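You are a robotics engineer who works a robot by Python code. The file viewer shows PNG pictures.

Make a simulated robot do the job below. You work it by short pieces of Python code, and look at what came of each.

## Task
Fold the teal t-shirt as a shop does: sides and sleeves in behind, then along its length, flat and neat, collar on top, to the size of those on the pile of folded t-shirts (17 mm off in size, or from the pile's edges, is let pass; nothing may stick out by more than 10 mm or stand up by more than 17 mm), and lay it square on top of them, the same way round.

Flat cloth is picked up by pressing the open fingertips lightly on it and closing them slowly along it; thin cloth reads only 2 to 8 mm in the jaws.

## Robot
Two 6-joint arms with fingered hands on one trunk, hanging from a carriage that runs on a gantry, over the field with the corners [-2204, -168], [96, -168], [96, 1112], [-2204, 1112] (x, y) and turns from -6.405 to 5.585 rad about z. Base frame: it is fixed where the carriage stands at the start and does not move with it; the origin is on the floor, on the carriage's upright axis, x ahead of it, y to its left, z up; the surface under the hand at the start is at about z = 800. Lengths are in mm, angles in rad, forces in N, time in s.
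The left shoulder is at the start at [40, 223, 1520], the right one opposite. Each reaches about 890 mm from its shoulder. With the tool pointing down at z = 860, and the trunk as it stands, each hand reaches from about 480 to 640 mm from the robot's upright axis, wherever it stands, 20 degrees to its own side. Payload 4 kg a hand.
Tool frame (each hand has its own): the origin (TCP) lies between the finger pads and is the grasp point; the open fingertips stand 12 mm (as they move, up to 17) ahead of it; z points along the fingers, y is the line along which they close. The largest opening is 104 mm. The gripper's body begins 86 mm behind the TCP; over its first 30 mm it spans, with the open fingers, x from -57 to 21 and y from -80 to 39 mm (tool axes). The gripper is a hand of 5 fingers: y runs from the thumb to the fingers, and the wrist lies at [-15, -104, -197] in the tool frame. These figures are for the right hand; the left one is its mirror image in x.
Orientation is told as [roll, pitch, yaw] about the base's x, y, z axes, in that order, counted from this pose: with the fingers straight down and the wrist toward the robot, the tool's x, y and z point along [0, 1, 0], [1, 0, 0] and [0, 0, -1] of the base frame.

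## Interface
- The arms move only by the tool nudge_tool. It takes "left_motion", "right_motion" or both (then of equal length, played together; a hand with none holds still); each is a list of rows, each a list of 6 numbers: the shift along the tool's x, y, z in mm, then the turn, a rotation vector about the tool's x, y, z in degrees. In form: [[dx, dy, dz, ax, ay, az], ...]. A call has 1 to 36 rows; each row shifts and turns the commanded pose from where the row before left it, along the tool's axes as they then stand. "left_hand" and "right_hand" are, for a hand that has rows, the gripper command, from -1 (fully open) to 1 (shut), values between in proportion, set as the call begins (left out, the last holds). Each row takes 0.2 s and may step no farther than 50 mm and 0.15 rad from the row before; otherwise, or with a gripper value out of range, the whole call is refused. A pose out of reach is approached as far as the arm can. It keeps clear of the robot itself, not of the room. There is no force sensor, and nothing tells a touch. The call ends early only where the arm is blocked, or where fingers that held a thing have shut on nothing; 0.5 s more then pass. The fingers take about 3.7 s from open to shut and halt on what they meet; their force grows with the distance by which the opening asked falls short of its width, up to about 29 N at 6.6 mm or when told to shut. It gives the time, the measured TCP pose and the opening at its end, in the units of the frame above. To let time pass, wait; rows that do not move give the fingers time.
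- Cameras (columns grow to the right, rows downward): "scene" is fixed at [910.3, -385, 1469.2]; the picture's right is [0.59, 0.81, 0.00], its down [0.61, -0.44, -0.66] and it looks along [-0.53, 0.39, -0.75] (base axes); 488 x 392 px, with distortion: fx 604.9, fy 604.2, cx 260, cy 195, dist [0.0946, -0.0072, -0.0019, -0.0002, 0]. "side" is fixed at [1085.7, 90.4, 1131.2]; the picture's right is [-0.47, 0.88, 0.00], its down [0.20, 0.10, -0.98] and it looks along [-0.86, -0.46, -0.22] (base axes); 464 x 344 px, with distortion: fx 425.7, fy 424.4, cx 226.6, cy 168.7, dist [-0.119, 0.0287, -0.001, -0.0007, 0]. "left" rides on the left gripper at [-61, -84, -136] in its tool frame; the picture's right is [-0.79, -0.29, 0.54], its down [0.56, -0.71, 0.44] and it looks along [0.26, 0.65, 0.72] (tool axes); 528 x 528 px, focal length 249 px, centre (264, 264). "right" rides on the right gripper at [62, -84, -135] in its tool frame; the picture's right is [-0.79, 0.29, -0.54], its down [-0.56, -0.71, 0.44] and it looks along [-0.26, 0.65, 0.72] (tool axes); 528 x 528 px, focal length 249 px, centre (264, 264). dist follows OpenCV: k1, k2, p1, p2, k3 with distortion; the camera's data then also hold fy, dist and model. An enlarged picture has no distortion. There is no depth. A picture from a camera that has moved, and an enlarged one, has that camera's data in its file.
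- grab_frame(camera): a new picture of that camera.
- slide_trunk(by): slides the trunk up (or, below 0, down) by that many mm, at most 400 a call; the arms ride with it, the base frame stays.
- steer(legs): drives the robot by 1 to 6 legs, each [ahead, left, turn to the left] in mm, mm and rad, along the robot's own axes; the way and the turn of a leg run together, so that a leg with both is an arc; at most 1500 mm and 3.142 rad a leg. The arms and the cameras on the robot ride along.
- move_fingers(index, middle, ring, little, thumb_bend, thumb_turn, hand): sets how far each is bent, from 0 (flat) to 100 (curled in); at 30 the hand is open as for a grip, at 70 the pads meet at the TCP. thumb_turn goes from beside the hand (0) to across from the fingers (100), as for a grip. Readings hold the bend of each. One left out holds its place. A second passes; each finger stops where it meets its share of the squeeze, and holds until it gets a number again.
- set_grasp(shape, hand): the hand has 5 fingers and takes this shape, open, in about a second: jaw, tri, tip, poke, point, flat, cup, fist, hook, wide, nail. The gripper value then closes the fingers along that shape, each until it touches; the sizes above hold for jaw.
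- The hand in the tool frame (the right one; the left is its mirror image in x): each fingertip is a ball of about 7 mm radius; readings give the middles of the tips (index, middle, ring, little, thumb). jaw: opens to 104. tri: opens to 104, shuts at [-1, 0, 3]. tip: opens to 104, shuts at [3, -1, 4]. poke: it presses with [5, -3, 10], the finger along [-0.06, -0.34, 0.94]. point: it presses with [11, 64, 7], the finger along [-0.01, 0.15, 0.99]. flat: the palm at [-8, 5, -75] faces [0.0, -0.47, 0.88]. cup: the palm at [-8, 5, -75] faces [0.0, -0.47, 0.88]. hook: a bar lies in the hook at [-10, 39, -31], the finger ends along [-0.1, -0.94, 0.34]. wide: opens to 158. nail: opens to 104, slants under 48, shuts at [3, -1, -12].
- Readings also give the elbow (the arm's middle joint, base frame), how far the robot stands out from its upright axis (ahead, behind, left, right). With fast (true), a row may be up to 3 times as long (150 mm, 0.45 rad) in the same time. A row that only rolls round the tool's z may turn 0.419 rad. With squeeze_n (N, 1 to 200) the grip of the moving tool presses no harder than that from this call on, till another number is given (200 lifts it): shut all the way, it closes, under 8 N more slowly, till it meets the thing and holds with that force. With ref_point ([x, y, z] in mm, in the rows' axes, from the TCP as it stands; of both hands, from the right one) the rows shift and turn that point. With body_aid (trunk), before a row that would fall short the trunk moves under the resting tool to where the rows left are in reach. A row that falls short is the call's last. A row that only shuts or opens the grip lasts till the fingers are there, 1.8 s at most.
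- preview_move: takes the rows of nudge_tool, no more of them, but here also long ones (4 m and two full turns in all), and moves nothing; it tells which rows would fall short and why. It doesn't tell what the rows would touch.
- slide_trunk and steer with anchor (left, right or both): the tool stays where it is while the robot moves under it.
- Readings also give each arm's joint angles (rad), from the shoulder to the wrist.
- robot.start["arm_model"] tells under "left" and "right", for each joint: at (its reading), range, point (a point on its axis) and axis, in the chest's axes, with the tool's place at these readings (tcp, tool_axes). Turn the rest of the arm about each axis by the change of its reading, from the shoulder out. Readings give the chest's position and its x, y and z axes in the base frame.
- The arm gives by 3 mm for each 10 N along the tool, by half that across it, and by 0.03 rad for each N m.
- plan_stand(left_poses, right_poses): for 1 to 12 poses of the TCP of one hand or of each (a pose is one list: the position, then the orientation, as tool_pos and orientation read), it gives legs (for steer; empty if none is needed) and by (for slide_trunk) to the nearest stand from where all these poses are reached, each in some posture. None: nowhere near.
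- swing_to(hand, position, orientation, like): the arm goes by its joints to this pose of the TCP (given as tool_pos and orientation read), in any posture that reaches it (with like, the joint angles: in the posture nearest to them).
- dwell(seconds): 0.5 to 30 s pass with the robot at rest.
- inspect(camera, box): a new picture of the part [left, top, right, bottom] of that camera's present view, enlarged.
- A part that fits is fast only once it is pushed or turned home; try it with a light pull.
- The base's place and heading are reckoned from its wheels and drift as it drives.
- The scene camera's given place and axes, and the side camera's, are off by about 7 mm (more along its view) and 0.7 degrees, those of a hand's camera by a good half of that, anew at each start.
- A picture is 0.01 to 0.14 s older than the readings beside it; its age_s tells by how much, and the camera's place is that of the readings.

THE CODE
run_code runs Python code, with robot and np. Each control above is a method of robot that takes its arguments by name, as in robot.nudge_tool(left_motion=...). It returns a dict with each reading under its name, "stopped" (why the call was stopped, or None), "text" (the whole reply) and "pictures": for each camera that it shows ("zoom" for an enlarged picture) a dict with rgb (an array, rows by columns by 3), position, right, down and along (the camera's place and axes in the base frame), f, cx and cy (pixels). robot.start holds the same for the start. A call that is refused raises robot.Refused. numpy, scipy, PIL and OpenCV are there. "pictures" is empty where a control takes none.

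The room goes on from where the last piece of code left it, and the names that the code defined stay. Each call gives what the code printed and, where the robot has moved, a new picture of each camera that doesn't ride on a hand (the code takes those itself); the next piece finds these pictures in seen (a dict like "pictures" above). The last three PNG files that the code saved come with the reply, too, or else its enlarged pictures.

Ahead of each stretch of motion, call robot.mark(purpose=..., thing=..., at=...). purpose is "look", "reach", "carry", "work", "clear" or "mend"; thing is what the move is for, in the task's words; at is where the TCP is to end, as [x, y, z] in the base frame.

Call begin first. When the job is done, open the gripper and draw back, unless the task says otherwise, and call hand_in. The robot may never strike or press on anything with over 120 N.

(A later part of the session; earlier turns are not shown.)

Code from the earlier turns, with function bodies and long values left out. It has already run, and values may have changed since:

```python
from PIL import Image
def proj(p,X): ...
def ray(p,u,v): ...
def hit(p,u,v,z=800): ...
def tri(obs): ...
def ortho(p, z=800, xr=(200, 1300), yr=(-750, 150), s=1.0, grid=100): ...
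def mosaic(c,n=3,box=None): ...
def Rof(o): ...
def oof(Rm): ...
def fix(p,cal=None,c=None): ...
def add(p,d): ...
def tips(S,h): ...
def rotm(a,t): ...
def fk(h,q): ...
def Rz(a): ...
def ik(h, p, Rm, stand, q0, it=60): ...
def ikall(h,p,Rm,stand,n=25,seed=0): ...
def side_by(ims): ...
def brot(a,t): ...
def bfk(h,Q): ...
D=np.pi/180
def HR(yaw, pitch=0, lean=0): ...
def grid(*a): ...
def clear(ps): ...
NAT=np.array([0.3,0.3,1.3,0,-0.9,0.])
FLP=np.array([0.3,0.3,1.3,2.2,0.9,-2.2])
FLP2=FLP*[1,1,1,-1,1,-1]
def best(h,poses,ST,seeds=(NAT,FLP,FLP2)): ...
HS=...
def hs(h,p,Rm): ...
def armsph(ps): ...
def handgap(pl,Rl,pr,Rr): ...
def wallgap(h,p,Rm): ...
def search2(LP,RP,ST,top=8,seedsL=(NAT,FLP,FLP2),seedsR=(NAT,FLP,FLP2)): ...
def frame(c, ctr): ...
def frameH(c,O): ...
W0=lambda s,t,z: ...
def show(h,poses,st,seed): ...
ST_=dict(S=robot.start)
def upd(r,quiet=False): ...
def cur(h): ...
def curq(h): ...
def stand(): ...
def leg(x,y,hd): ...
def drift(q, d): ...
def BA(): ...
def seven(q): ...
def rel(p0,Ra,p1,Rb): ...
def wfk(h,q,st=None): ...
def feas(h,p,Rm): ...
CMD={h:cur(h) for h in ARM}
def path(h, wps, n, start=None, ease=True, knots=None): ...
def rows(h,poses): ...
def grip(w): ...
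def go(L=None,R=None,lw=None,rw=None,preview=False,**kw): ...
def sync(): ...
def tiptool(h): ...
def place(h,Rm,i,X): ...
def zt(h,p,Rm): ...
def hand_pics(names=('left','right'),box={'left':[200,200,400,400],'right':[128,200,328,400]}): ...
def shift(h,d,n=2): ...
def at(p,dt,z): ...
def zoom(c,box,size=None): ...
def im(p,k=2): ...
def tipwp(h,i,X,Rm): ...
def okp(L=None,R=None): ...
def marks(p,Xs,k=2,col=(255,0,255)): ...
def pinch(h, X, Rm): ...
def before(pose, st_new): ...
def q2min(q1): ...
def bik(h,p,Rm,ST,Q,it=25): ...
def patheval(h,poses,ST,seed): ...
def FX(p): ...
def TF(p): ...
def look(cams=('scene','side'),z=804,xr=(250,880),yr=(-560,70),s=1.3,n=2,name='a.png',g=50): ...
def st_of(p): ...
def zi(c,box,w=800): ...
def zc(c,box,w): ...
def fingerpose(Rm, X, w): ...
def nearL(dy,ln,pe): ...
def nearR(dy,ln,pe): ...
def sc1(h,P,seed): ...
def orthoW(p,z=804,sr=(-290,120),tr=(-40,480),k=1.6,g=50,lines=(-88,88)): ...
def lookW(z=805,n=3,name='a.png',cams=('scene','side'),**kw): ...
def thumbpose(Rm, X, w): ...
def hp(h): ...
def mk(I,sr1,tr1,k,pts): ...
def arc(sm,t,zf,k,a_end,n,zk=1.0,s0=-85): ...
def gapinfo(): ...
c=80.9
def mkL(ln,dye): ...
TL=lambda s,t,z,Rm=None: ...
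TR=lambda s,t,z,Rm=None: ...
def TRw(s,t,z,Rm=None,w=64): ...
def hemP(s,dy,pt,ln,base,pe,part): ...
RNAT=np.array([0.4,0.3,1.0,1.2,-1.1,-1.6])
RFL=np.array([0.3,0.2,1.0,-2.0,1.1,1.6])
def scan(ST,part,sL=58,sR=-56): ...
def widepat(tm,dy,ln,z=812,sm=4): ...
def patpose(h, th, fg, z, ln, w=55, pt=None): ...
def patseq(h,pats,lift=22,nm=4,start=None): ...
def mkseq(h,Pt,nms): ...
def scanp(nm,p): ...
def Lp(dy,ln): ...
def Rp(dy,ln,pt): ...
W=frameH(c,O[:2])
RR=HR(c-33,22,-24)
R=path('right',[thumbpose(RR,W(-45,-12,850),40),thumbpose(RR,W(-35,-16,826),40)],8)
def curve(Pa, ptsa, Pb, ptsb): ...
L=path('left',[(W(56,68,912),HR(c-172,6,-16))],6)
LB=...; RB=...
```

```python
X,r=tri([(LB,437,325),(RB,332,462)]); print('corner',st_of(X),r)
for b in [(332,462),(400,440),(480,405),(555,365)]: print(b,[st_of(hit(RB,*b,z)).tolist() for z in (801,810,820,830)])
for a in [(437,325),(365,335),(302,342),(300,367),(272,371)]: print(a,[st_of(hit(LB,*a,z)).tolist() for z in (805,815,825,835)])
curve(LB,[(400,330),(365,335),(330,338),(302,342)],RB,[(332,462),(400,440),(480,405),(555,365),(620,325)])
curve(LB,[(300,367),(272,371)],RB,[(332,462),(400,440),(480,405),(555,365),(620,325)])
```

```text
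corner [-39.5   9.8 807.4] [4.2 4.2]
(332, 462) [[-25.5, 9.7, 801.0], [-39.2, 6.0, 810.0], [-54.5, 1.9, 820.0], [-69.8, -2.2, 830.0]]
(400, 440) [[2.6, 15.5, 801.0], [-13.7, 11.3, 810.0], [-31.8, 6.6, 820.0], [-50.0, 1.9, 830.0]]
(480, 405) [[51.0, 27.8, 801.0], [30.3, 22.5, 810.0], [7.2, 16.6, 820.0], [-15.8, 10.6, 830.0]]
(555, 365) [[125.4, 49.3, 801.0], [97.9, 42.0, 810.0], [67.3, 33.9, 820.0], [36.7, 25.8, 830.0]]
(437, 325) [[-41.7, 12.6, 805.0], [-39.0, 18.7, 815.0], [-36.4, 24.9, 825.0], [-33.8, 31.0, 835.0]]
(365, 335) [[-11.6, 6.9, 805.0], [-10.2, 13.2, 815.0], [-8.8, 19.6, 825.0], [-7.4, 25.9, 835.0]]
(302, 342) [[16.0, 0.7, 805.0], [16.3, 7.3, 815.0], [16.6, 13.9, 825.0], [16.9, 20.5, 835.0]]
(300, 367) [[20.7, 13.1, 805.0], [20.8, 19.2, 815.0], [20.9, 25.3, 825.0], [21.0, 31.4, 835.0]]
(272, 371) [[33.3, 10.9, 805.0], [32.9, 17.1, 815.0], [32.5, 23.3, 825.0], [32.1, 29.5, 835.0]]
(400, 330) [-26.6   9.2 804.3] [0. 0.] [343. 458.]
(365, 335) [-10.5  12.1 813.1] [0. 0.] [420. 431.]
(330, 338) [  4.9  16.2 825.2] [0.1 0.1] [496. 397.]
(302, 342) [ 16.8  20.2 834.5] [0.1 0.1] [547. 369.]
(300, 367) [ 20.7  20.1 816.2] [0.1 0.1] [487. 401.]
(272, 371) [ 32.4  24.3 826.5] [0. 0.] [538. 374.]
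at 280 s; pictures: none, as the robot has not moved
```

```python
RR=HR(c-27,24,-24)
L=path('left',[(W(52,88,942),HR(c-172,8,-17))],7)
R=path('right',[thumbpose(RR,W(-52,-8,830),52)],7)
print(wallgap('right',*R[-1]))
if okp(L,R):
    go(L,R,rw=52); gapinfo()
    LB=zc('left',[200,160,528,488],800); RB=zc('right',[120,160,360,400],800)
    side_by([Image.fromarray(LB['rgb']),Image.fromarray(RB['rgb'])]).save('d.png')
    SB=zc('side',[90,170,250,290],1100); Image.fromarray(SB['rgb']).save('a.png')
```

```text
26.233022402998813
t 281.3 stopped None base [73.9, 107.8, -0.912] chest [69.6, 107.3, 1250.0] hd -52.36
  left [537.0, -341.3, 940.7] [-16.9  -7.8 -91.1] w 0.0 q [ 0.7  -0.09  1.41  0.58 -1.57 -0.39]
  right [436.9, -395.4, 844.7] [-24.2 -23.8  54. ] w 49.3 q [ 0.76  0.    0.56 -1.98  1.39  0.95]
   left meas-cmd [-0.5  0.3 -1.3] [ 0.2 -0.1  0. ] tips [[530.4, -343.7, 938.5], [545.2, -346.3, 933.1], [561.5, -342.4, 933.0], [537.4, -336.4, 936.5]]
   right meas-cmd [ 0.5 -0.4 -1.5] [-0.3 -0.   0. ] tips [[451.7, -365.4, 851.8], [463.9, -376.9, 858.4], [473.0, -390.6, 868.5], [420.7, -420.0, 828.8]]
left thumb-index 10.2 thumb-middle 13.0 0.0
right thumb-index 66.8 thumb-middle 67.7 49.3
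at 282 s; pictures: scene, side, d.png, a.png
```

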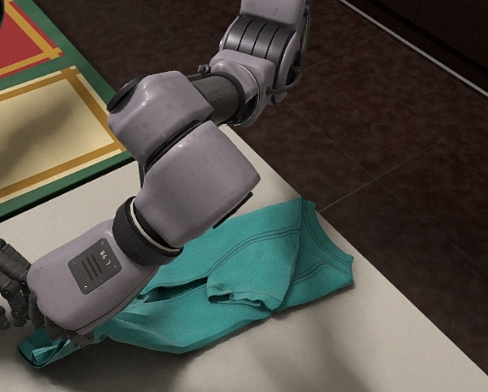

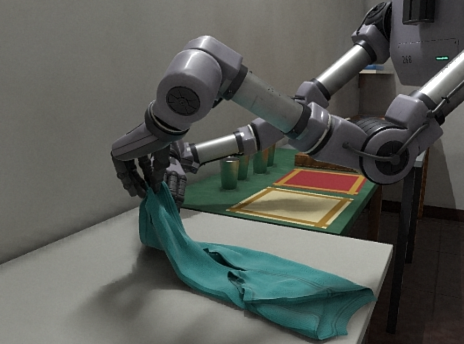

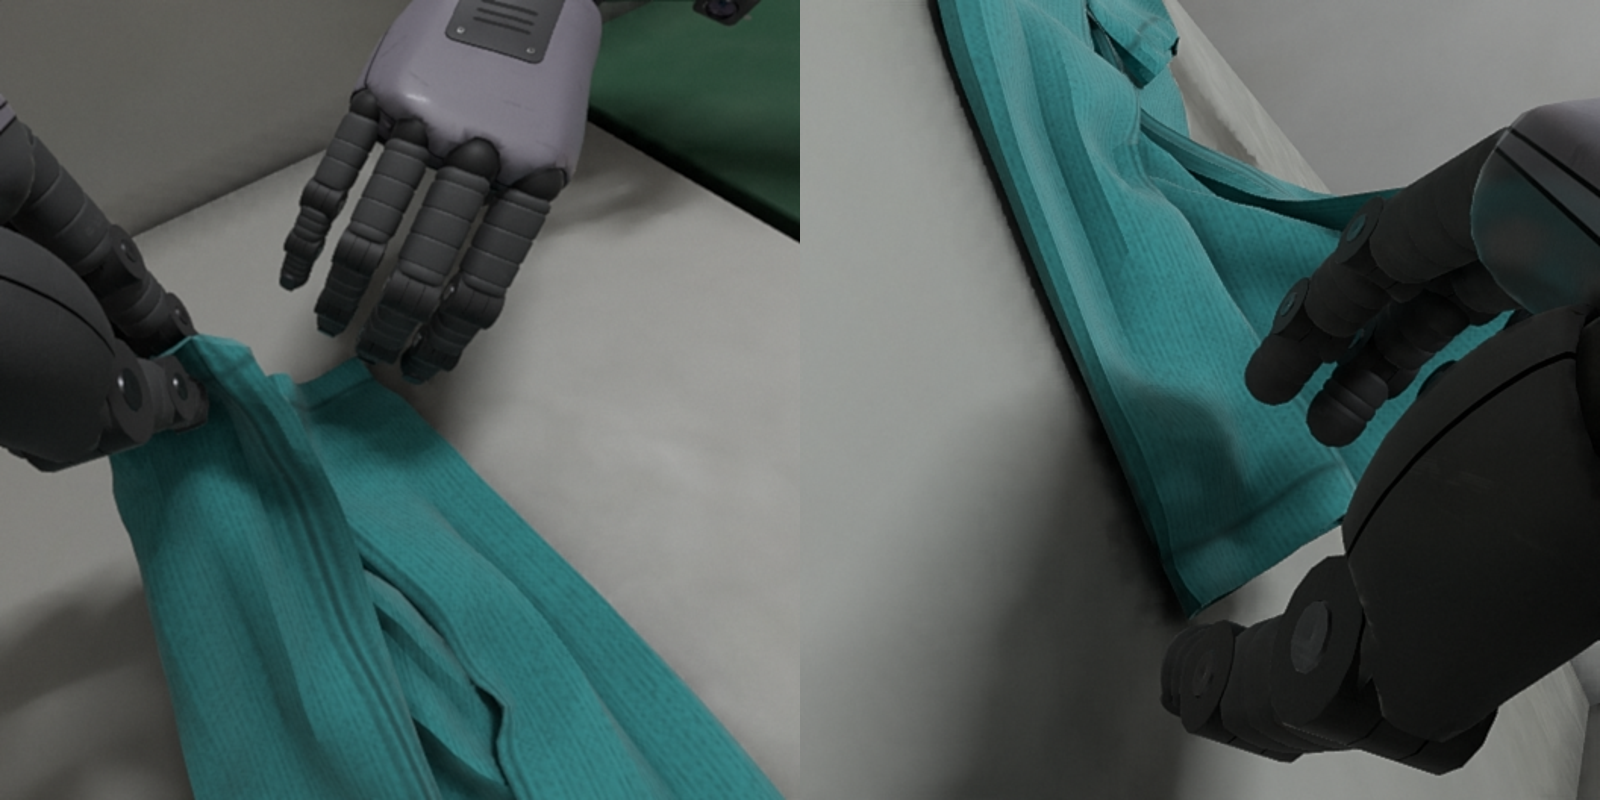

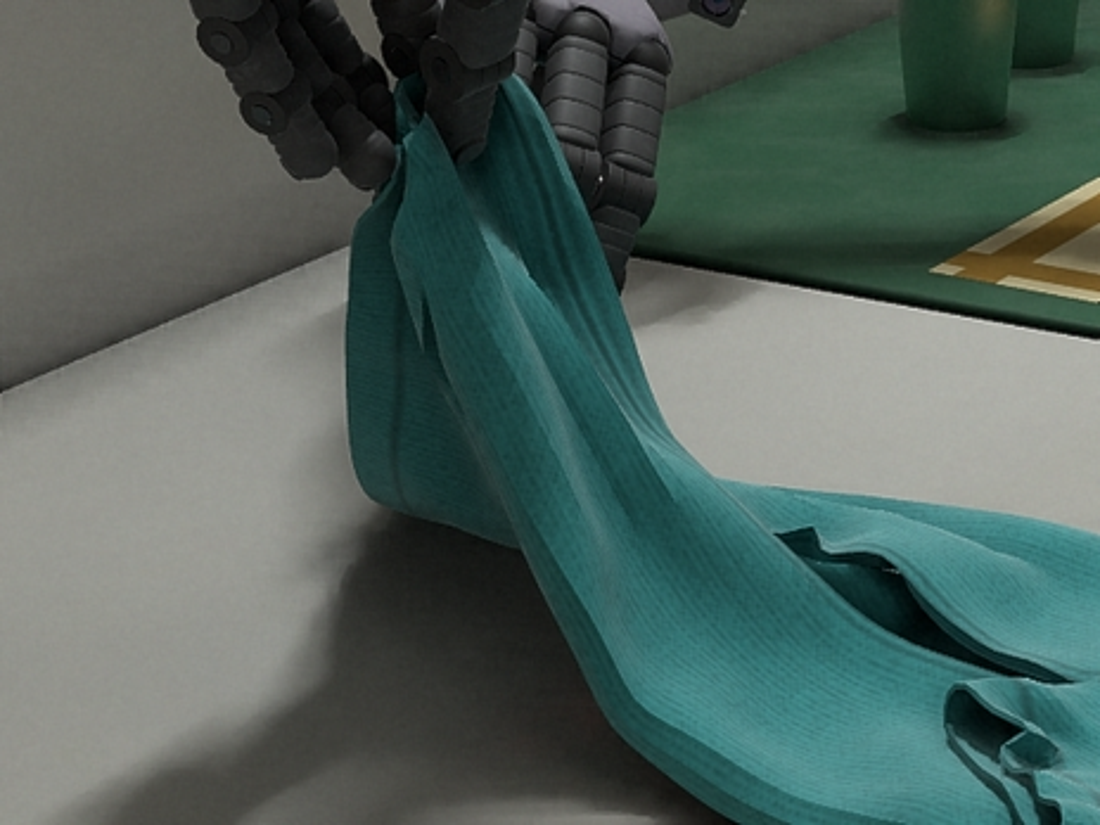

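```python
SC=zc('scene',[0,310,90,392],900); Image.fromarray(SC['rgb']).save('c.png')
X,r=tri([(LB,370,362),(RB,393,612),(SB,366,497)]); print('corner',st_of(X),r)
X,r=tri([(RB,393,612),(SB,366,497)]); print('corner',st_of(X),r)
curve(SB,[(355,475),(348,430),(346,370),(348,300)],RB,[(393,612),(470,565),(540,520),(620,470),(700,420)])
curve(LB,[(340,372),(300,385),(270,375)],RB,[(393,612),(470,565),(540,520),(620,470),(700,420)])
for b in [(372,545),(335,450),(290,370),(230,250),(170,100)]: print(b,st_of(hit(RB,*b,803)))
for a in [(400,395),(450,440),(550,550),(750,760)]: print(a,st_of(hit(LB,*a,806)))
ST=np.array([stand()])
for dy in (-15,0,12):
    print(dy,{(pt,ln):(patheval('right',[(W(10,45,835),HR(c+dy,pt,ln))],ST,curq('right'))['score'].round(1).item(),round(wallgap('right',W(10,45,835),HR(c+dy,pt,ln)))) for pt in (5,15,25) for ln in (-15,-28,-40)})
```

```text
corner [ -8.6  10.7 803. ] [12.   5.5 12.9]
corner [  7.5  15.1 802.2] [3.8 3.8]
(355, 475) [ 25.9  27.3 820.2] [0.1 0.1] [482. 558.]
(348, 430) [ 31.6  31.9 836.3] [0.1 0.1] [535. 523.]
(346, 370) [ 34.9  35.9 855.6] [0. 0.] [595. 485.]
(348, 300) [ 36.1  39.3 876.5] [0. 0.] [660. 445.]
(340, 372) [ -3.9  15.7 804.8] [0.6 0.6] [393. 612.]
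(300, 385) [ 16.9  23.5 814.9] [0. 0.] [455. 574.]
(270, 375) [ 28.6  32.  843.3] [0.1 0.1] [554. 511.]
(372, 545) [ -2.3  33.7 803. ]
(335, 450) [-10.1  59.1 803. ]
(290, 370) [-24.   78.9 803. ]
(230, 250) [-41.  109.8 803. ]
(170, 100) [-56.1 154.  803. ]
(400, 395) [-25.7  38.  806. ]
(450, 440) [-36.6  64.9 806. ]
(550, 550) [-50.5 114.8 806. ]
(750, 760) [-70.4 179.  806. ]
-15 {(5, -15): (-1.0, 47), (5, -28): (1.1, 66), (5, -40): (1.5, 82), (15, -15): (-1.0, 20), (15, -28): (-1.0, 41), (15, -40): (1.4, 60), (25, -15): (-1.0, -3), (25, -28): (-1.0, 19), (25, -40): (-1.0, 42)}
0 {(5, -15): (-1.0, 29), (5, -28): (-1.0, 37), (5, -40): (-1.0, 45), (15, -15): (-1.0, 0), (15, -28): (-1.0, 10), (15, -40): (-1.0, 21), (25, -15): (-1.0, -26), (25, -28): (-1.0, -13), (25, -40): (-1.0, 1)}
12 {(5, -15): (-1.0, 20), (5, -28): (-1.0, 19), (5, -40): (-1.0, 19), (15, -15): (-1.0, -10), (15, -28): (-1.0, -9), (15, -40): (-1.0, -5), (25, -15): (-1.0, -35), (25, -28): (-1.0, -32), (25, -40): (-1.0, -25)}
at 282 s; pictures: c.png
```

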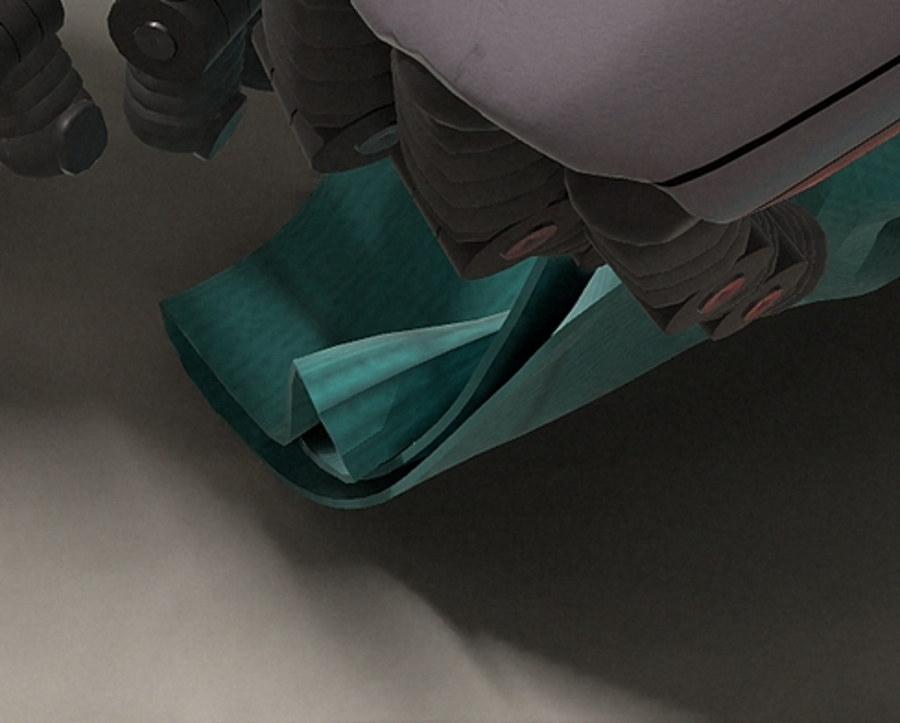

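```python
s0=stand()
ST=np.array([s0,s0+[0,0,0,80],s0+[20,-50,7*D,0],s0+[20,-100,14*D,40]])
for yaw in (-45,-60,-75,-90):
    print(yaw,{ln:best('right',[(W(-55,25,814),HR(yaw,0,ln)),(W(-55,100,945),HR(yaw,10,ln))],ST,(NAT,FLP,FLP2,RNAT,RFL))[0].round(1).tolist() for ln in (0,15,30,45)})
for dy in (-15,-25,-35):
    print(dy,{(pt,ln):patheval('right',[(W(-55,25,814),HR(c+dy,pt,ln)),(W(-55,100,945),HR(c+dy,5,-24))],ST[:1],curq('right'))['score'].round(1).item() for pt in (0,12) for ln in (0,-8,-16)})
```

```text
-45 {0: [-1.0, -1.0, -1.0, -1.0], 15: [-1.0, -1.0, -1.0, -1.0], 30: [-1.0, -1.0, -1.0, -1.0], 45: [-1.0, 0.1, -1.0, -1.0]}
-60 {0: [-1.0, -1.0, -1.0, -1.0], 15: [-1.0, -1.0, -1.0, -1.0], 30: [-1.0, -1.0, -1.0, -1.0], 45: [-1.0, -1.0, -1.0, -1.0]}
-75 {0: [-1.0, -1.0, -1.0, -1.0], 15: [-1.0, -1.0, -1.0, -1.0], 30: [-1.0, -1.0, -1.0, -1.0], 45: [-1.0, -1.0, -1.0, -1.0]}
-90 {0: [-1.0, -1.0, -1.0, -1.0], 15: [-1.0, -1.0, -1.0, -1.0], 30: [-1.0, -1.0, -1.0, -1.0], 45: [-1.0, -1.0, -1.0, -1.0]}
-15 {(0, 0): -1.0, (0, -8): -1.0, (0, -16): 1.1, (12, 0): -1.0, (12, -8): -1.0, (12, -16): -1.0}
-25 {(0, 0): -1.0, (0, -8): 1.1, (0, -16): 1.1, (12, 0): -1.0, (12, -8): -1.0, (12, -16): 0.9}
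-35 {(0, 0): 0.9, (0, -8): 1.0, (0, -16): 1.0, (12, 0): -1.0, (12, -8): 1.0, (12, -16): 1.0}
at 282 s; pictures: none, as the robot has not moved
```

```python
RR=HR(c-27,14,-16)
L=path('left',[(W(50,62,905),HR(c-172,6,-16)),(W(52,40,862),HR(c-172,3,-14)),(W(56,35,842),HR(c-172,2,-13))],11)
R=path('right',[thumbpose(RR,W(-72,-12,846),34)],11)
print(wallgap('right',*R[-1]),min(handgap(*a,*b) for a,b in zip(L,R)))
if okp(L,R):
    robot.mark(purpose='mend',thing='teal t-shirt: lay the hem back so the right hand can take it',at=list(L[-1][0]))
    go(L,R,rw=34); gapinfo()
    LB=zc('left',[200,160,528,488],800); RB=zc('right',[130,220,330,420],800)
    side_by([Image.fromarray(LB['rgb']),Image.fromarray(RB['rgb'])]).save('d.png')
    SB=zc('side',[90,170,250,290],1100); Image.fromarray(SB['rgb']).save('a.png')
```

```text
22.966055304934457 40.52352123214433
t 284.3 stopped None base [73.9, 107.8, -0.912] chest [69.7, 107.2, 1250.0] hd -52.36
  left [533.4, -394.4, 840.8] [-13.   -2.  -91.1] w 0.0 q [ 0.84 -0.18  0.86  0.42 -1.23 -0.55]
  right [412.7, -401.2, 853.2] [-16.  -14.1  53.6] w 35.8 q [ 0.78  0.01  0.68 -2.2   1.52  1.14]
   left meas-cmd [ 0.3  0.1 -1.2] [-0.  0. -0.] tips [[527.0, -396.6, 837.9], [542.1, -398.6, 833.4], [558.0, -394.1, 834.7], [534.0, -389.1, 837.1]]
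   right meas-cmd [ 0.2 -0.  -1.5] [ 0.1 -0.  -0.3] tips [[422.6, -376.6, 852.9], [435.6, -388.7, 858.1], [447.2, -400.7, 866.7], [399.1, -420.5, 845.5]]
left thumb-index 10.2 thumb-middle 13.0 0.0
right thumb-index 50.3 thumb-middle 50.0 35.8
at 284 s; pictures: scene, side, d.png, a.png
```

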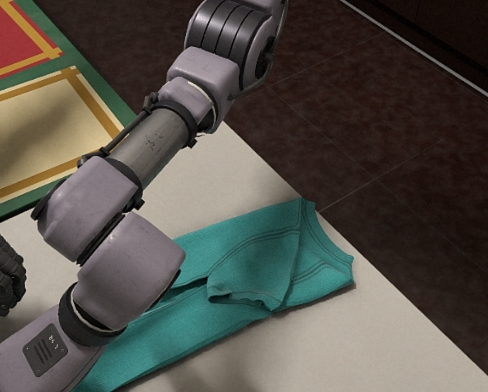

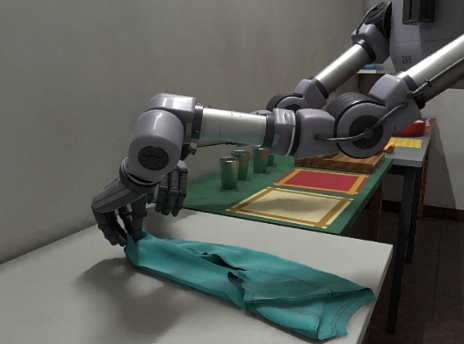

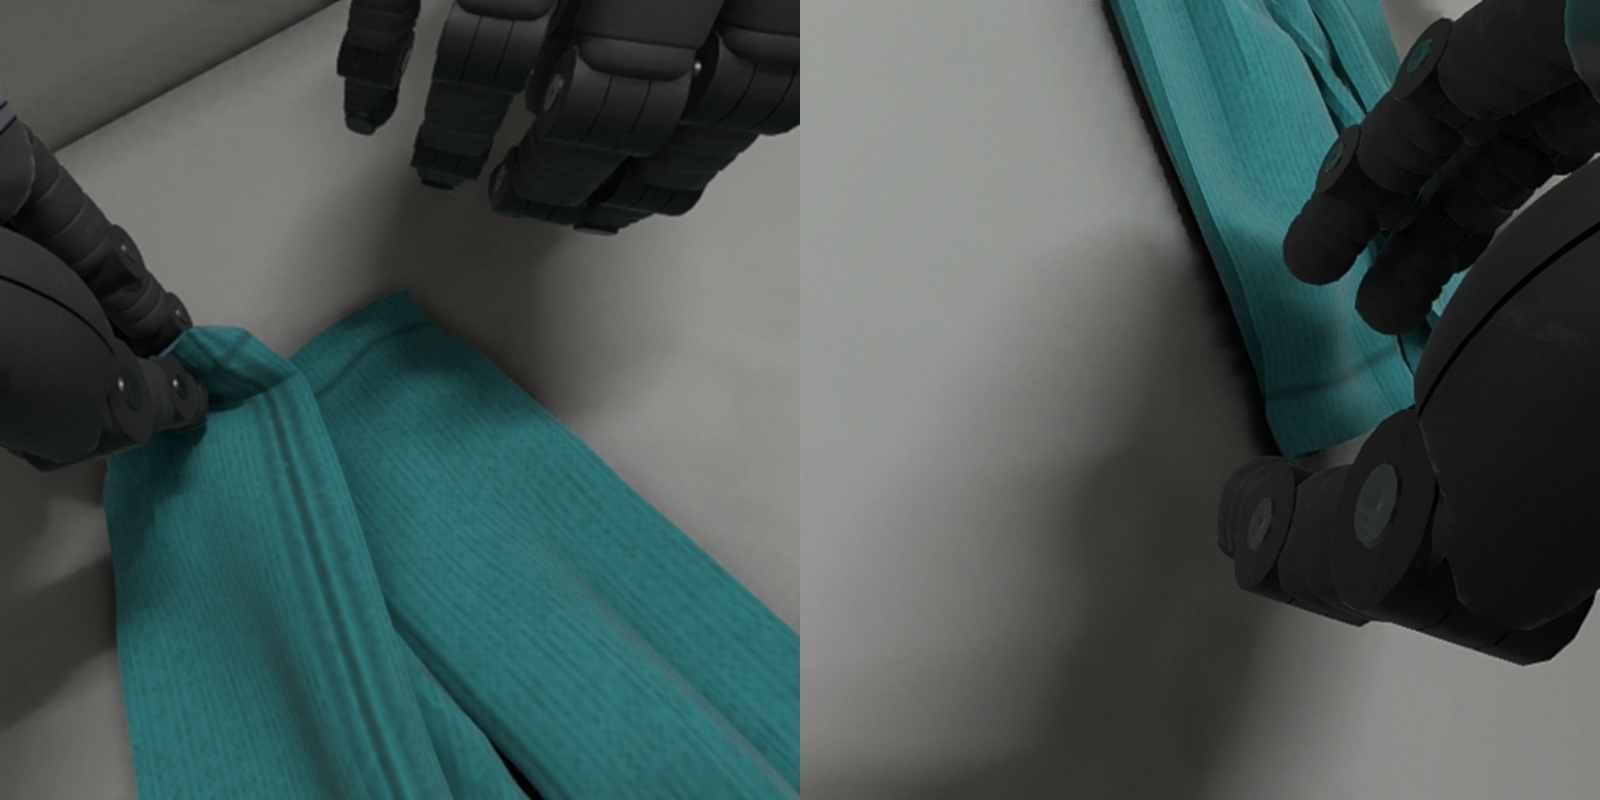

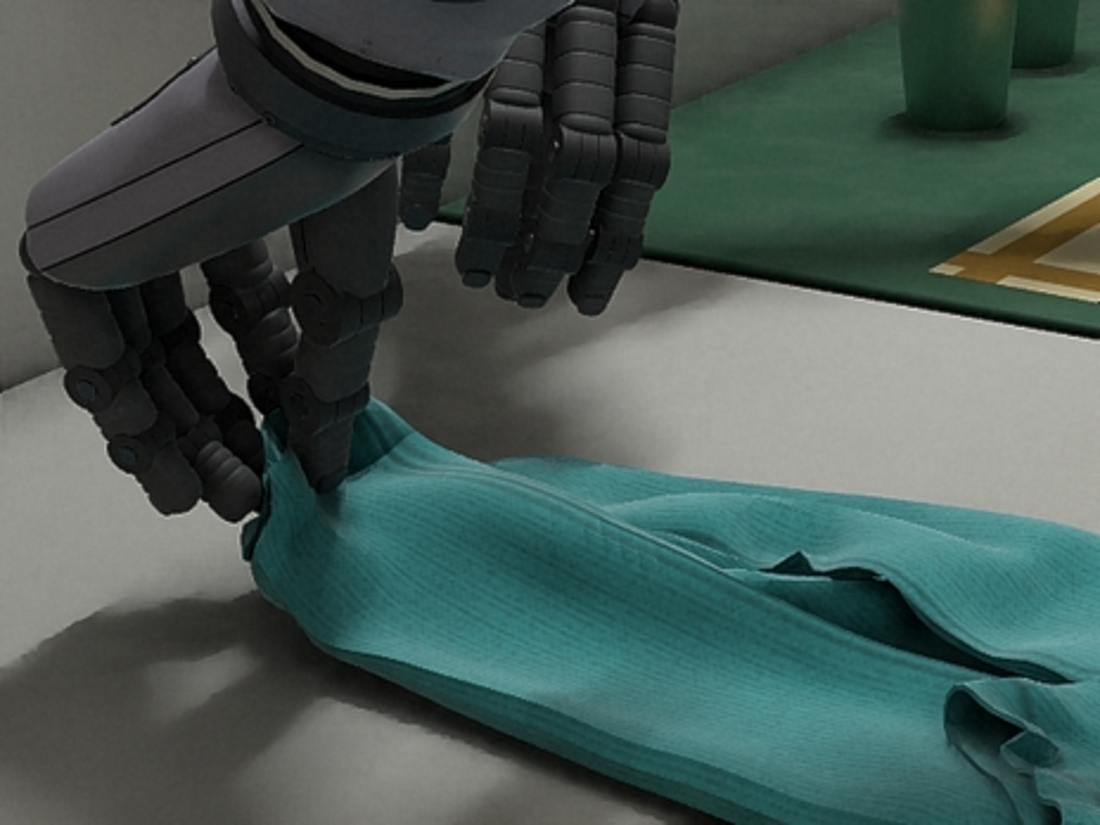

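```python
X,r=tri([(LB,405,290),(RB,483,456)]); print('corner',st_of(X),r)
LF=TF(mosaic('left',2)); 
side_by([orthoW(LF,808,(-120,120),(-20,220),3.5,20),orthoW(TF(mosaic('right',2)),806,(-120,120),(-20,220),3.5,20)]).save('a.png')
zi('scene',[0,290,130,392],1100)[0].save('c.png')
```

```text
corner [-16.   13.  808.1] [0.3 0.3]
at 284 s; pictures: a.png, c.png
```

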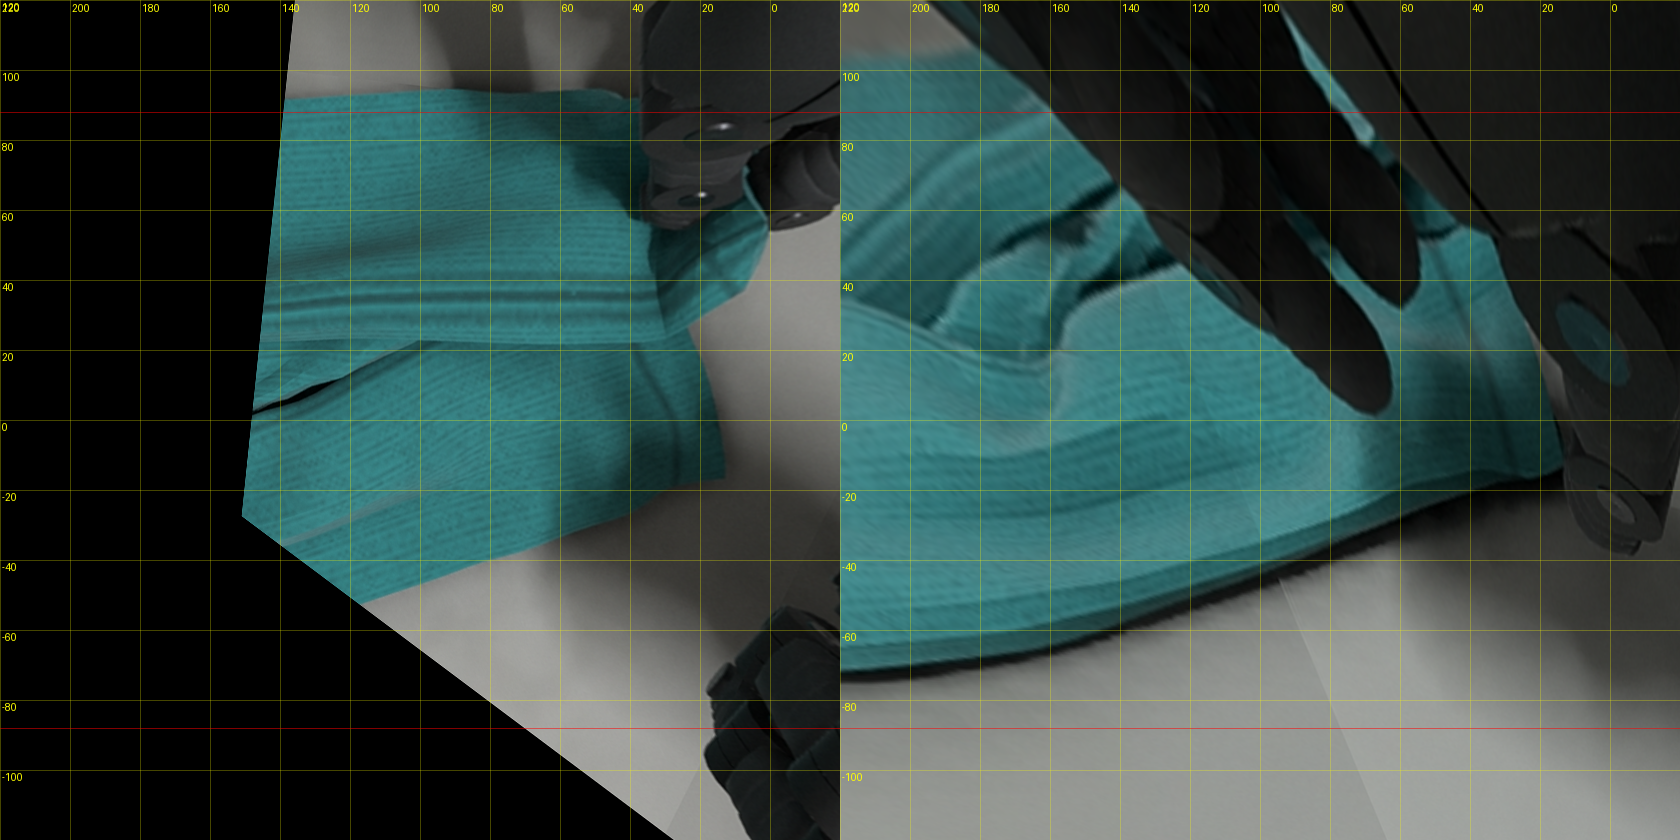

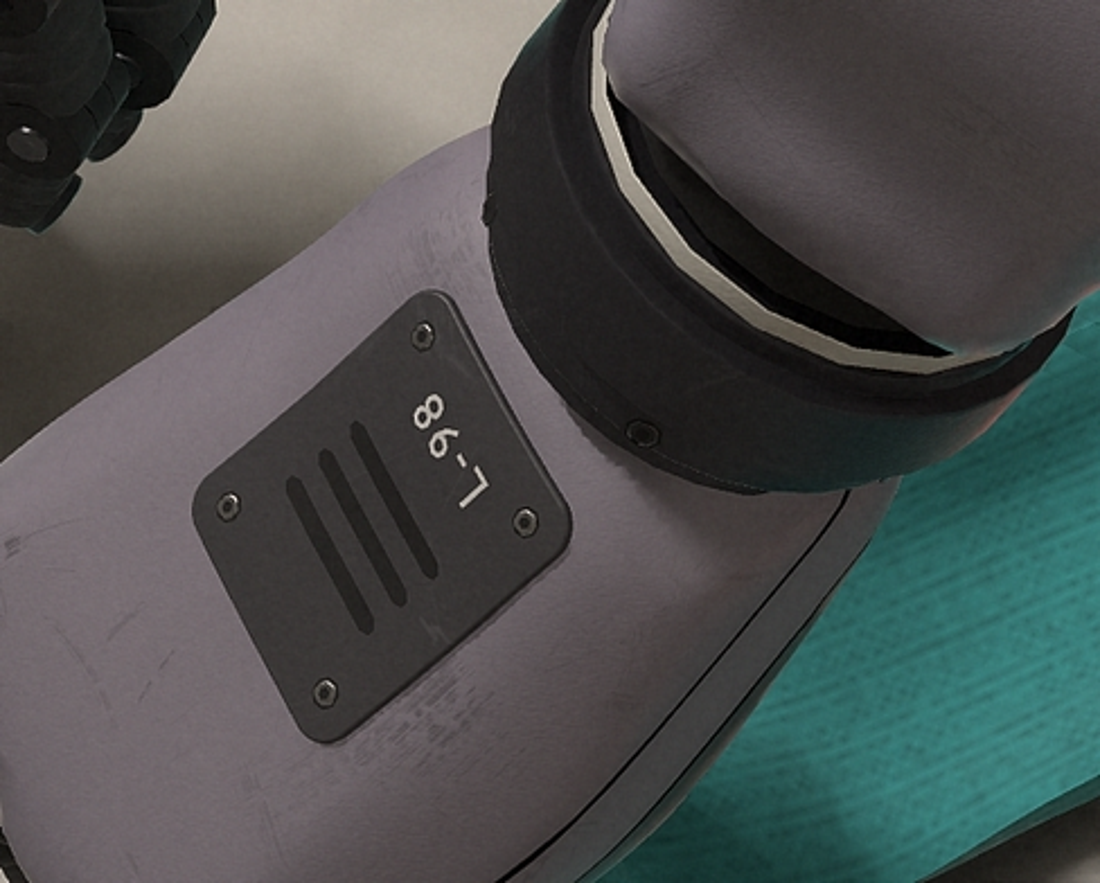

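```python
def idxpose(Rm,X,w): return (np.asarray(X,float)-Rm@np.array([7.5,w/2+7.3,3.6]),Rm)
print(tiptool('right'))
for dy,pt,ln in ((-27,-3,-16),(-27,-3,-26),(-18,-3,-22),(-35,-3,-16)):
  for ls,lz in ((56,842),(72,850)):
    PL=(W(ls,35,lz),HR(c-172,2,-18))
    o=[]
    for s_,t_ in ((-13,48),(-22,65),(-30,80)):
        P=idxpose(HR(c+dy,pt,ln),W(s_,t_,811),35); o.append((round(handgap(*PL,*P)),patheval('right',[P],np.array([stand()]),curq('right'))['score'].round(1).item()))
    print(dy,pt,ln,ls,o)
print(HS.round())
```

```text
[[  8.2  24.8   4.4]
 [-10.3  24.1   4. ]
 [-28.6  23.5  -0.1]
 [-48.   24.8 -13.3]
 [  0.  -24.8   1.8]]
-27 -3 -16 56 [(6, 1.4), (18, 1.3), (23, 1.2)]
-27 -3 -16 72 [(20, 1.4), (28, 1.3), (39, 1.2)]
-27 -3 -26 56 [(13, 1.4), (22, 1.4), (29, 1.3)]
-27 -3 -26 72 [(28, 1.4), (38, 1.4), (45, 1.3)]
-18 -3 -22 56 [(10, 1.4), (17, 1.4), (25, 1.3)]
-18 -3 -22 72 [(24, 1.4), (32, 1.4), (40, 1.3)]
-35 -3 -16 56 [(9, 1.3), (19, 1.2), (24, 1.1)]
-35 -3 -16 72 [(23, 1.3), (28, 1.2), (38, 1.1)]
[[  62.  -84. -135.   24.]
 [  25.  -75. -145.   14.]
 [ -15. -104. -197.   50.]
 [ -15.  -80. -165.   44.]
 [ -15.  -53. -129.   42.]
 [ -15.  -20.  -92.   38.]
 [   0.   15.  -65.   22.]
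 [ -36.   15.  -65.   22.]
 [  10.   40.  -35.   12.]
 [ -50.   40.  -40.   12.]
 [   8.   20.    0.    9.]
 [ -30.   20.   -3.    9.]
 [ -48.   20.  -14.    9.]
 [   0.  -20.    0.    9.]
 [   2.  -40.  -55.   20.]]
at 284 s; pictures: none, as the robot has not moved
```

```python
R1=HR(c-24,-3,-22); R2=HR(c-25,-1,-11)
L=path('left',[(W(74,35,848),HR(c-172,2,-18))],7)+[(W(74,35,848),HR(c-172,2,-18))]*3
R=path('right',[idxpose(R1,W(-8,47,838),35),idxpose(R1,W(-4,47,810.3),35)],10)
L2=path('left',[(W(57,33,834),HR(c-172,1,-12))],10,start=L[-1])
R2p=path('right',[idxpose(R2,W(-63,45,810.5),35)],10,start=R[-1])
print(min(handgap(*a,*b) for a,b in zip(L+L2,R+R2p)),min(wallgap('right',*p) for p in R+R2p))
if okp(L+L2,R+R2p):
    robot.mark(purpose='mend',thing='teal t-shirt: draw the near hem corner out flat',at=list(R2p[-1][0]))
    go(L+L2,R+R2p); gapinfo()
    LB=zc('left',[200,100,528,428],800); RB=zc('right',[130,220,330,420],800)
    side_by([Image.fromarray(LB['rgb']),Image.fromarray(RB['rgb'])]).save('d.png')
    side_by([orthoW(TF(mosaic('left',2)),808,(-120,120),(-20,220),3.5,20),orthoW(TF(mosaic('right',2)),806,(-120,120),(-20,220),3.5,20)]).save('a.png')
    zi('side',[90,190,250,300],1100)[0].save('c.png')
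```

```text
17.64704733330172 27.904726857781043
t 288.9 stopped None base [73.9, 107.8, -0.912] chest [70.0, 107.1, 1250.0] hd -52.36
  left [534.4, -396.9, 833.3] [-12.1  -1.  -91.1] w 0.0 q [ 0.86 -0.18  0.8   0.4  -1.2  -0.56]
  right [410.1, -390.5, 817.4] [-11.1   0.8  55.9] w 35.5 q [ 0.79 -0.06  0.71 -2.52  1.52  1.19]
   left meas-cmd [ 0.6 -0.2 -0.7] [ 0.   0.1 -0. ] tips [[528.1, -399.0, 830.3], [544.0, -402.7, 825.8], [559.1, -396.5, 827.6], [535.1, -391.6, 829.7]]
   right meas-cmd [ 1.3 -0.5  1.5] [ 0.1 -0.2  0. ] tips [[418.0, -366.0, 811.2], [432.6, -376.7, 815.1], [446.5, -386.7, 822.7], [396.5, -411.3, 816.0]]
left thumb-index 10.2 thumb-middle 14.8 0.0
right thumb-index 50.3 thumb-middle 50.0 35.5
at 289 s; pictures: scene, side, d.png, a.png, c.png
```

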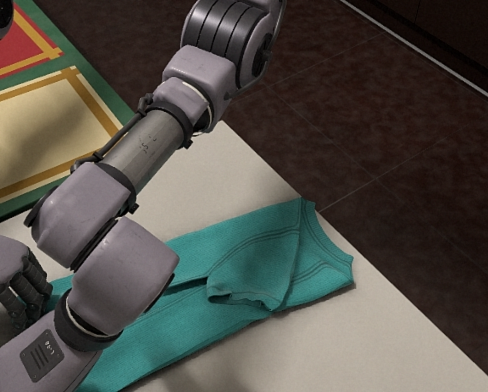

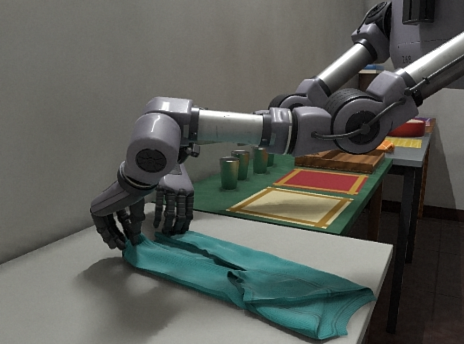

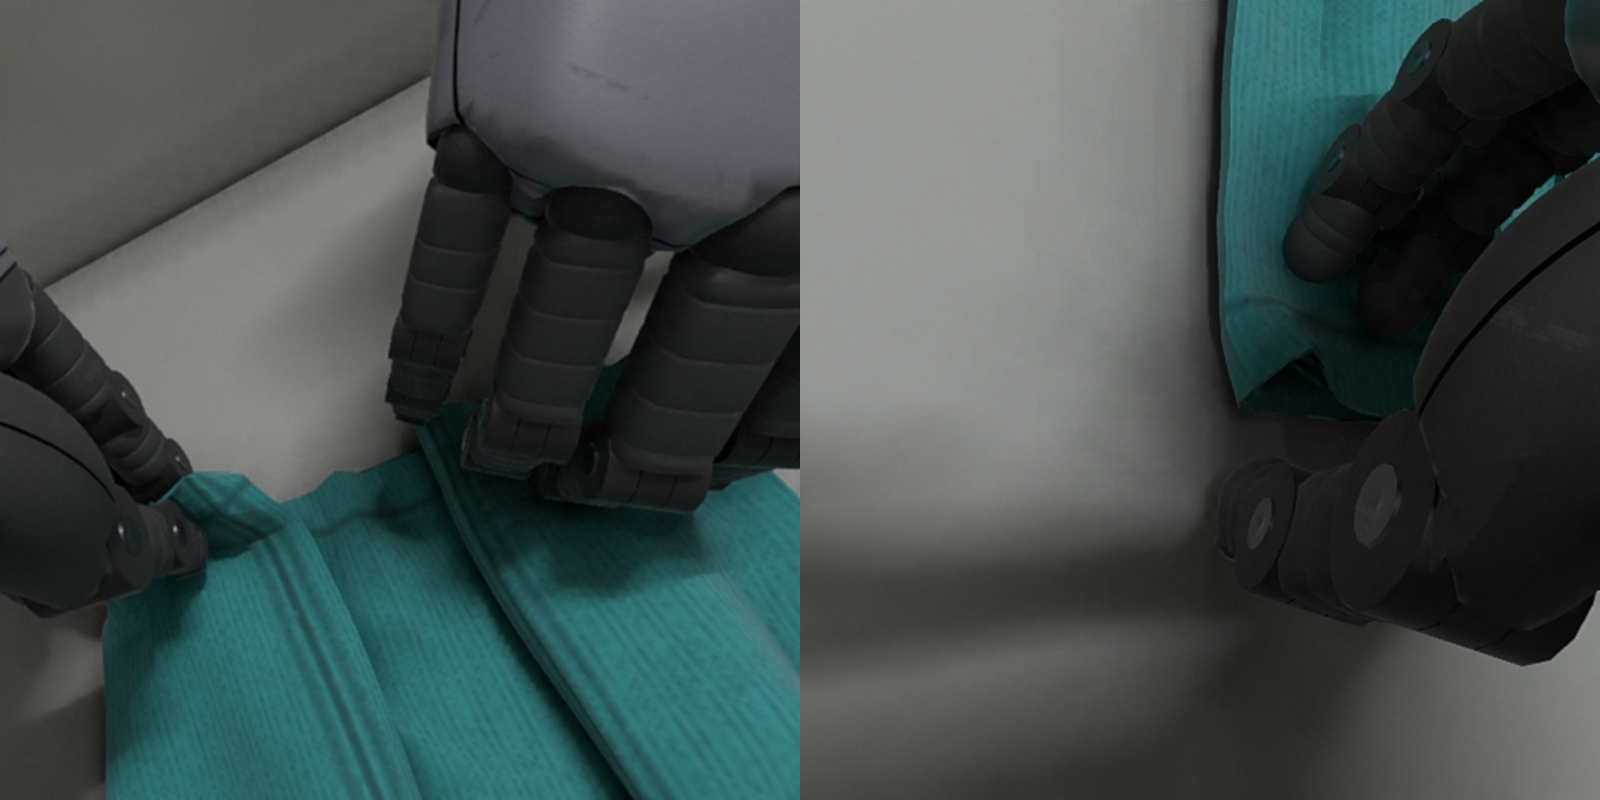

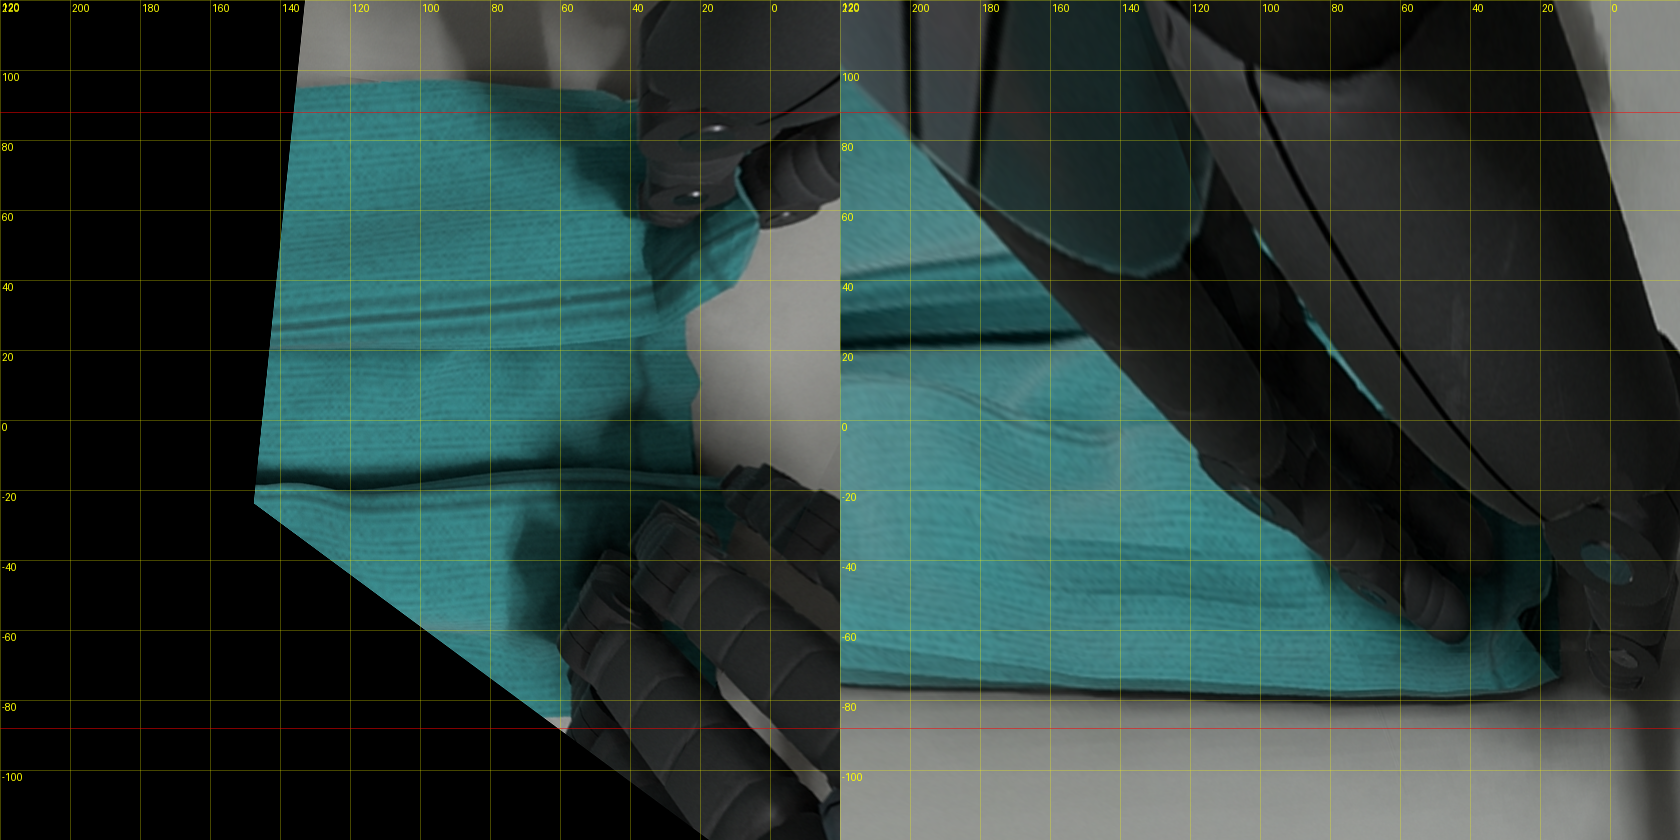

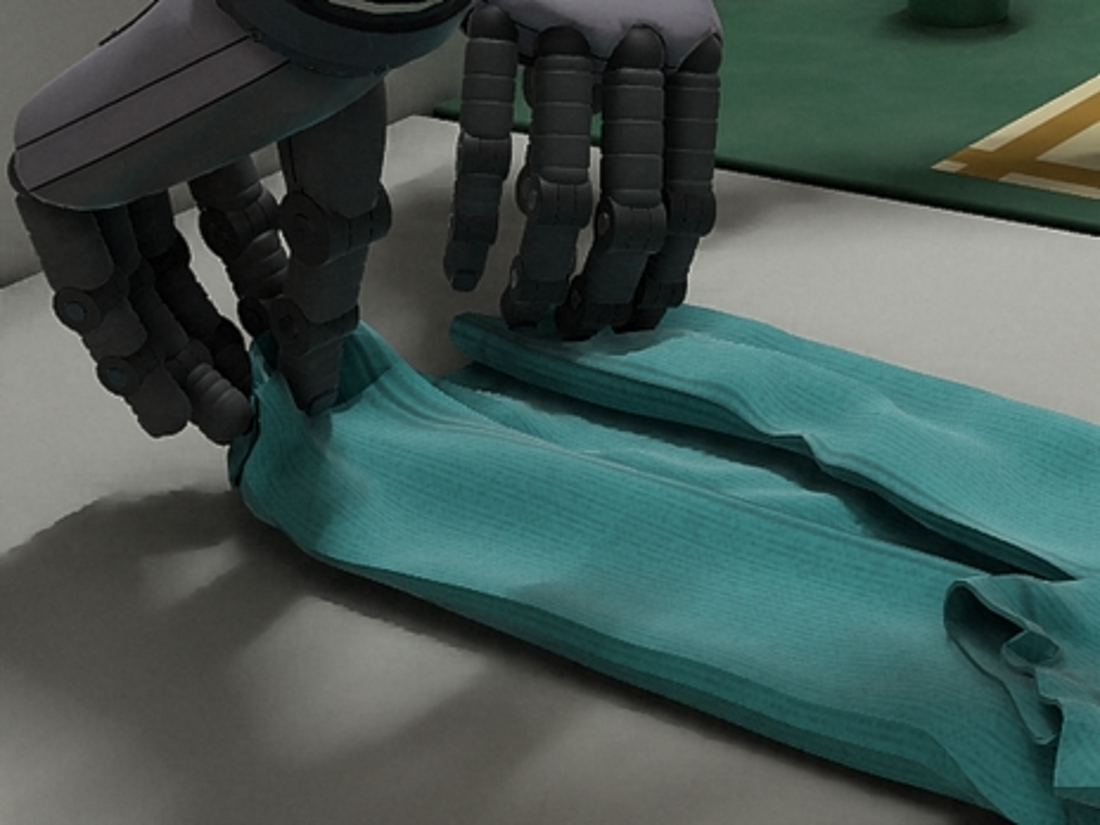

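```python
R3=HR(c-25,6.0,-9)
G=idxpose(R3,W(-55,52,810.3),35)
pr,Rr=CMD['right']
R=path('right',[((pr+G[0])/2+[0,0,10],HR(c-25,3,-10)),G],5)
print('thumb',st_of(G[0]+R3@tiptool('right')[4]),wallgap('right',*G))
uR=R3[:,1]*[1,1,0]; uR/=np.linalg.norm(uR)
R2p=[(G[0]+min(2.6*i,16)*uR+[0,0,-0.09*min(2.6*i,16)*0],R3) for i in range(1,11)]
if okp(None,R+R2p):
    robot.mark(purpose='reach',thing='teal t-shirt: near hem corner',at=list(G[0]))
    go(None,R)
    a=hand_pics(('right',),box={'right':[150,240,330,420]})[0]
    go(None,R2p,rw=0)
    sr=st_of(CMD['right'][0]); print(sr)
    L=path('left',[(W(57,41,856),HR(c-172,3,-14))],5); R=path('right',[(W(sr[0],sr[1]+6,846),HR(c-25,6,-15))],5)
    if okp(L,R):
        robot.mark(purpose='work',thing='teal t-shirt: fold it along its length',at=list(L[-1][0]))
        go(L,R); gapinfo()
    b=hand_pics(('right',),box={'right':[150,240,330,420]})[0]
    side_by([a,b]).save('d.png')
    side_by([zi('side',[90,190,220,290],950)[0],zi('left',[200,130,528,458],730)[0]]).save('c.png')
```

```text
thumb [-69.5   4.  808.1] 41.414697474099285
t 290.4 stopped None base [73.9, 107.8, -0.912] chest [69.4, 107.1, 1250.1] hd -52.37
  left [533.2, -396.9, 832.7] [-12.2  -1.  -91.1] w 0.0 q [ 0.86 -0.18  0.8   0.4  -1.2  -0.56]
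  right [417.5, -385.9, 815.6] [-9.  -5.7 55.7] w 34.2 q [ 0.88 -0.05  0.48 -2.41  1.48  1.13]
   right meas-cmd [-0.2 -1.   3.2] [-0.2  0.2 -0.2] tips [[425.6, -360.9, 812.5], [440.1, -372.0, 815.7], [453.7, -382.9, 822.5], [403.9, -404.6, 809.8]]
t 292.7 stopped None base [73.9, 107.8, -0.912] chest [69.8, 106.9, 1250.0] hd -52.37
  left [533.7, -397.1, 833.1] [-12.1  -1.  -91.1] w 0.0 q [ 0.86 -0.18  0.8   0.4  -1.2  -0.56]
  right [428.1, -373.1, 815.7] [-9.1 -6.1 55.9] w 0.0 q [ 0.86 -0.07  0.5  -2.42  1.47  1.15]
   right meas-cmd [ 1.4 -1.5  3.3] [-0.  -0.1  0. ] tips [[426.2, -366.3, 811.9], [440.3, -374.5, 813.3], [448.7, -388.1, 819.4], [425.7, -381.1, 811.8]]
[-52.7  40.8 812.4]
t 294.3 stopped None base [73.9, 107.8, -0.912] chest [69.6, 107.4, 1250.0] hd -52.36
  left [534.7, -388.8, 854.9] [-14.  -3. -91.] w 0.0 q [ 0.82 -0.16  0.94  0.45 -1.29 -0.53]
  right [427.7, -364.8, 844.4] [-14.7  -5.8  56. ] w 0.0 q [ 0.73 -0.08  0.83 -2.42  1.55  1.22]
   left meas-cmd [-0.3 -0.  -1.1] [ 0.  -0.   0.1] tips [[528.3, -391.0, 852.2], [544.1, -394.9, 847.3], [559.2, -388.6, 848.4], [535.3, -383.6, 851.1]]
   right meas-cmd [ 0.1  0.9 -1.6] [-0.   0.3  0.1] tips [[426.2, -358.3, 840.0], [440.1, -366.4, 843.0], [447.7, -379.7, 850.6], [426.0, -372.3, 841.7]]
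left thumb-index 10.2 thumb-middle 14.8 0.0
right thumb-index 14.1 thumb-middle 15.3 0.0
at 294 s; pictures: scene, side, d.png, c.png
```

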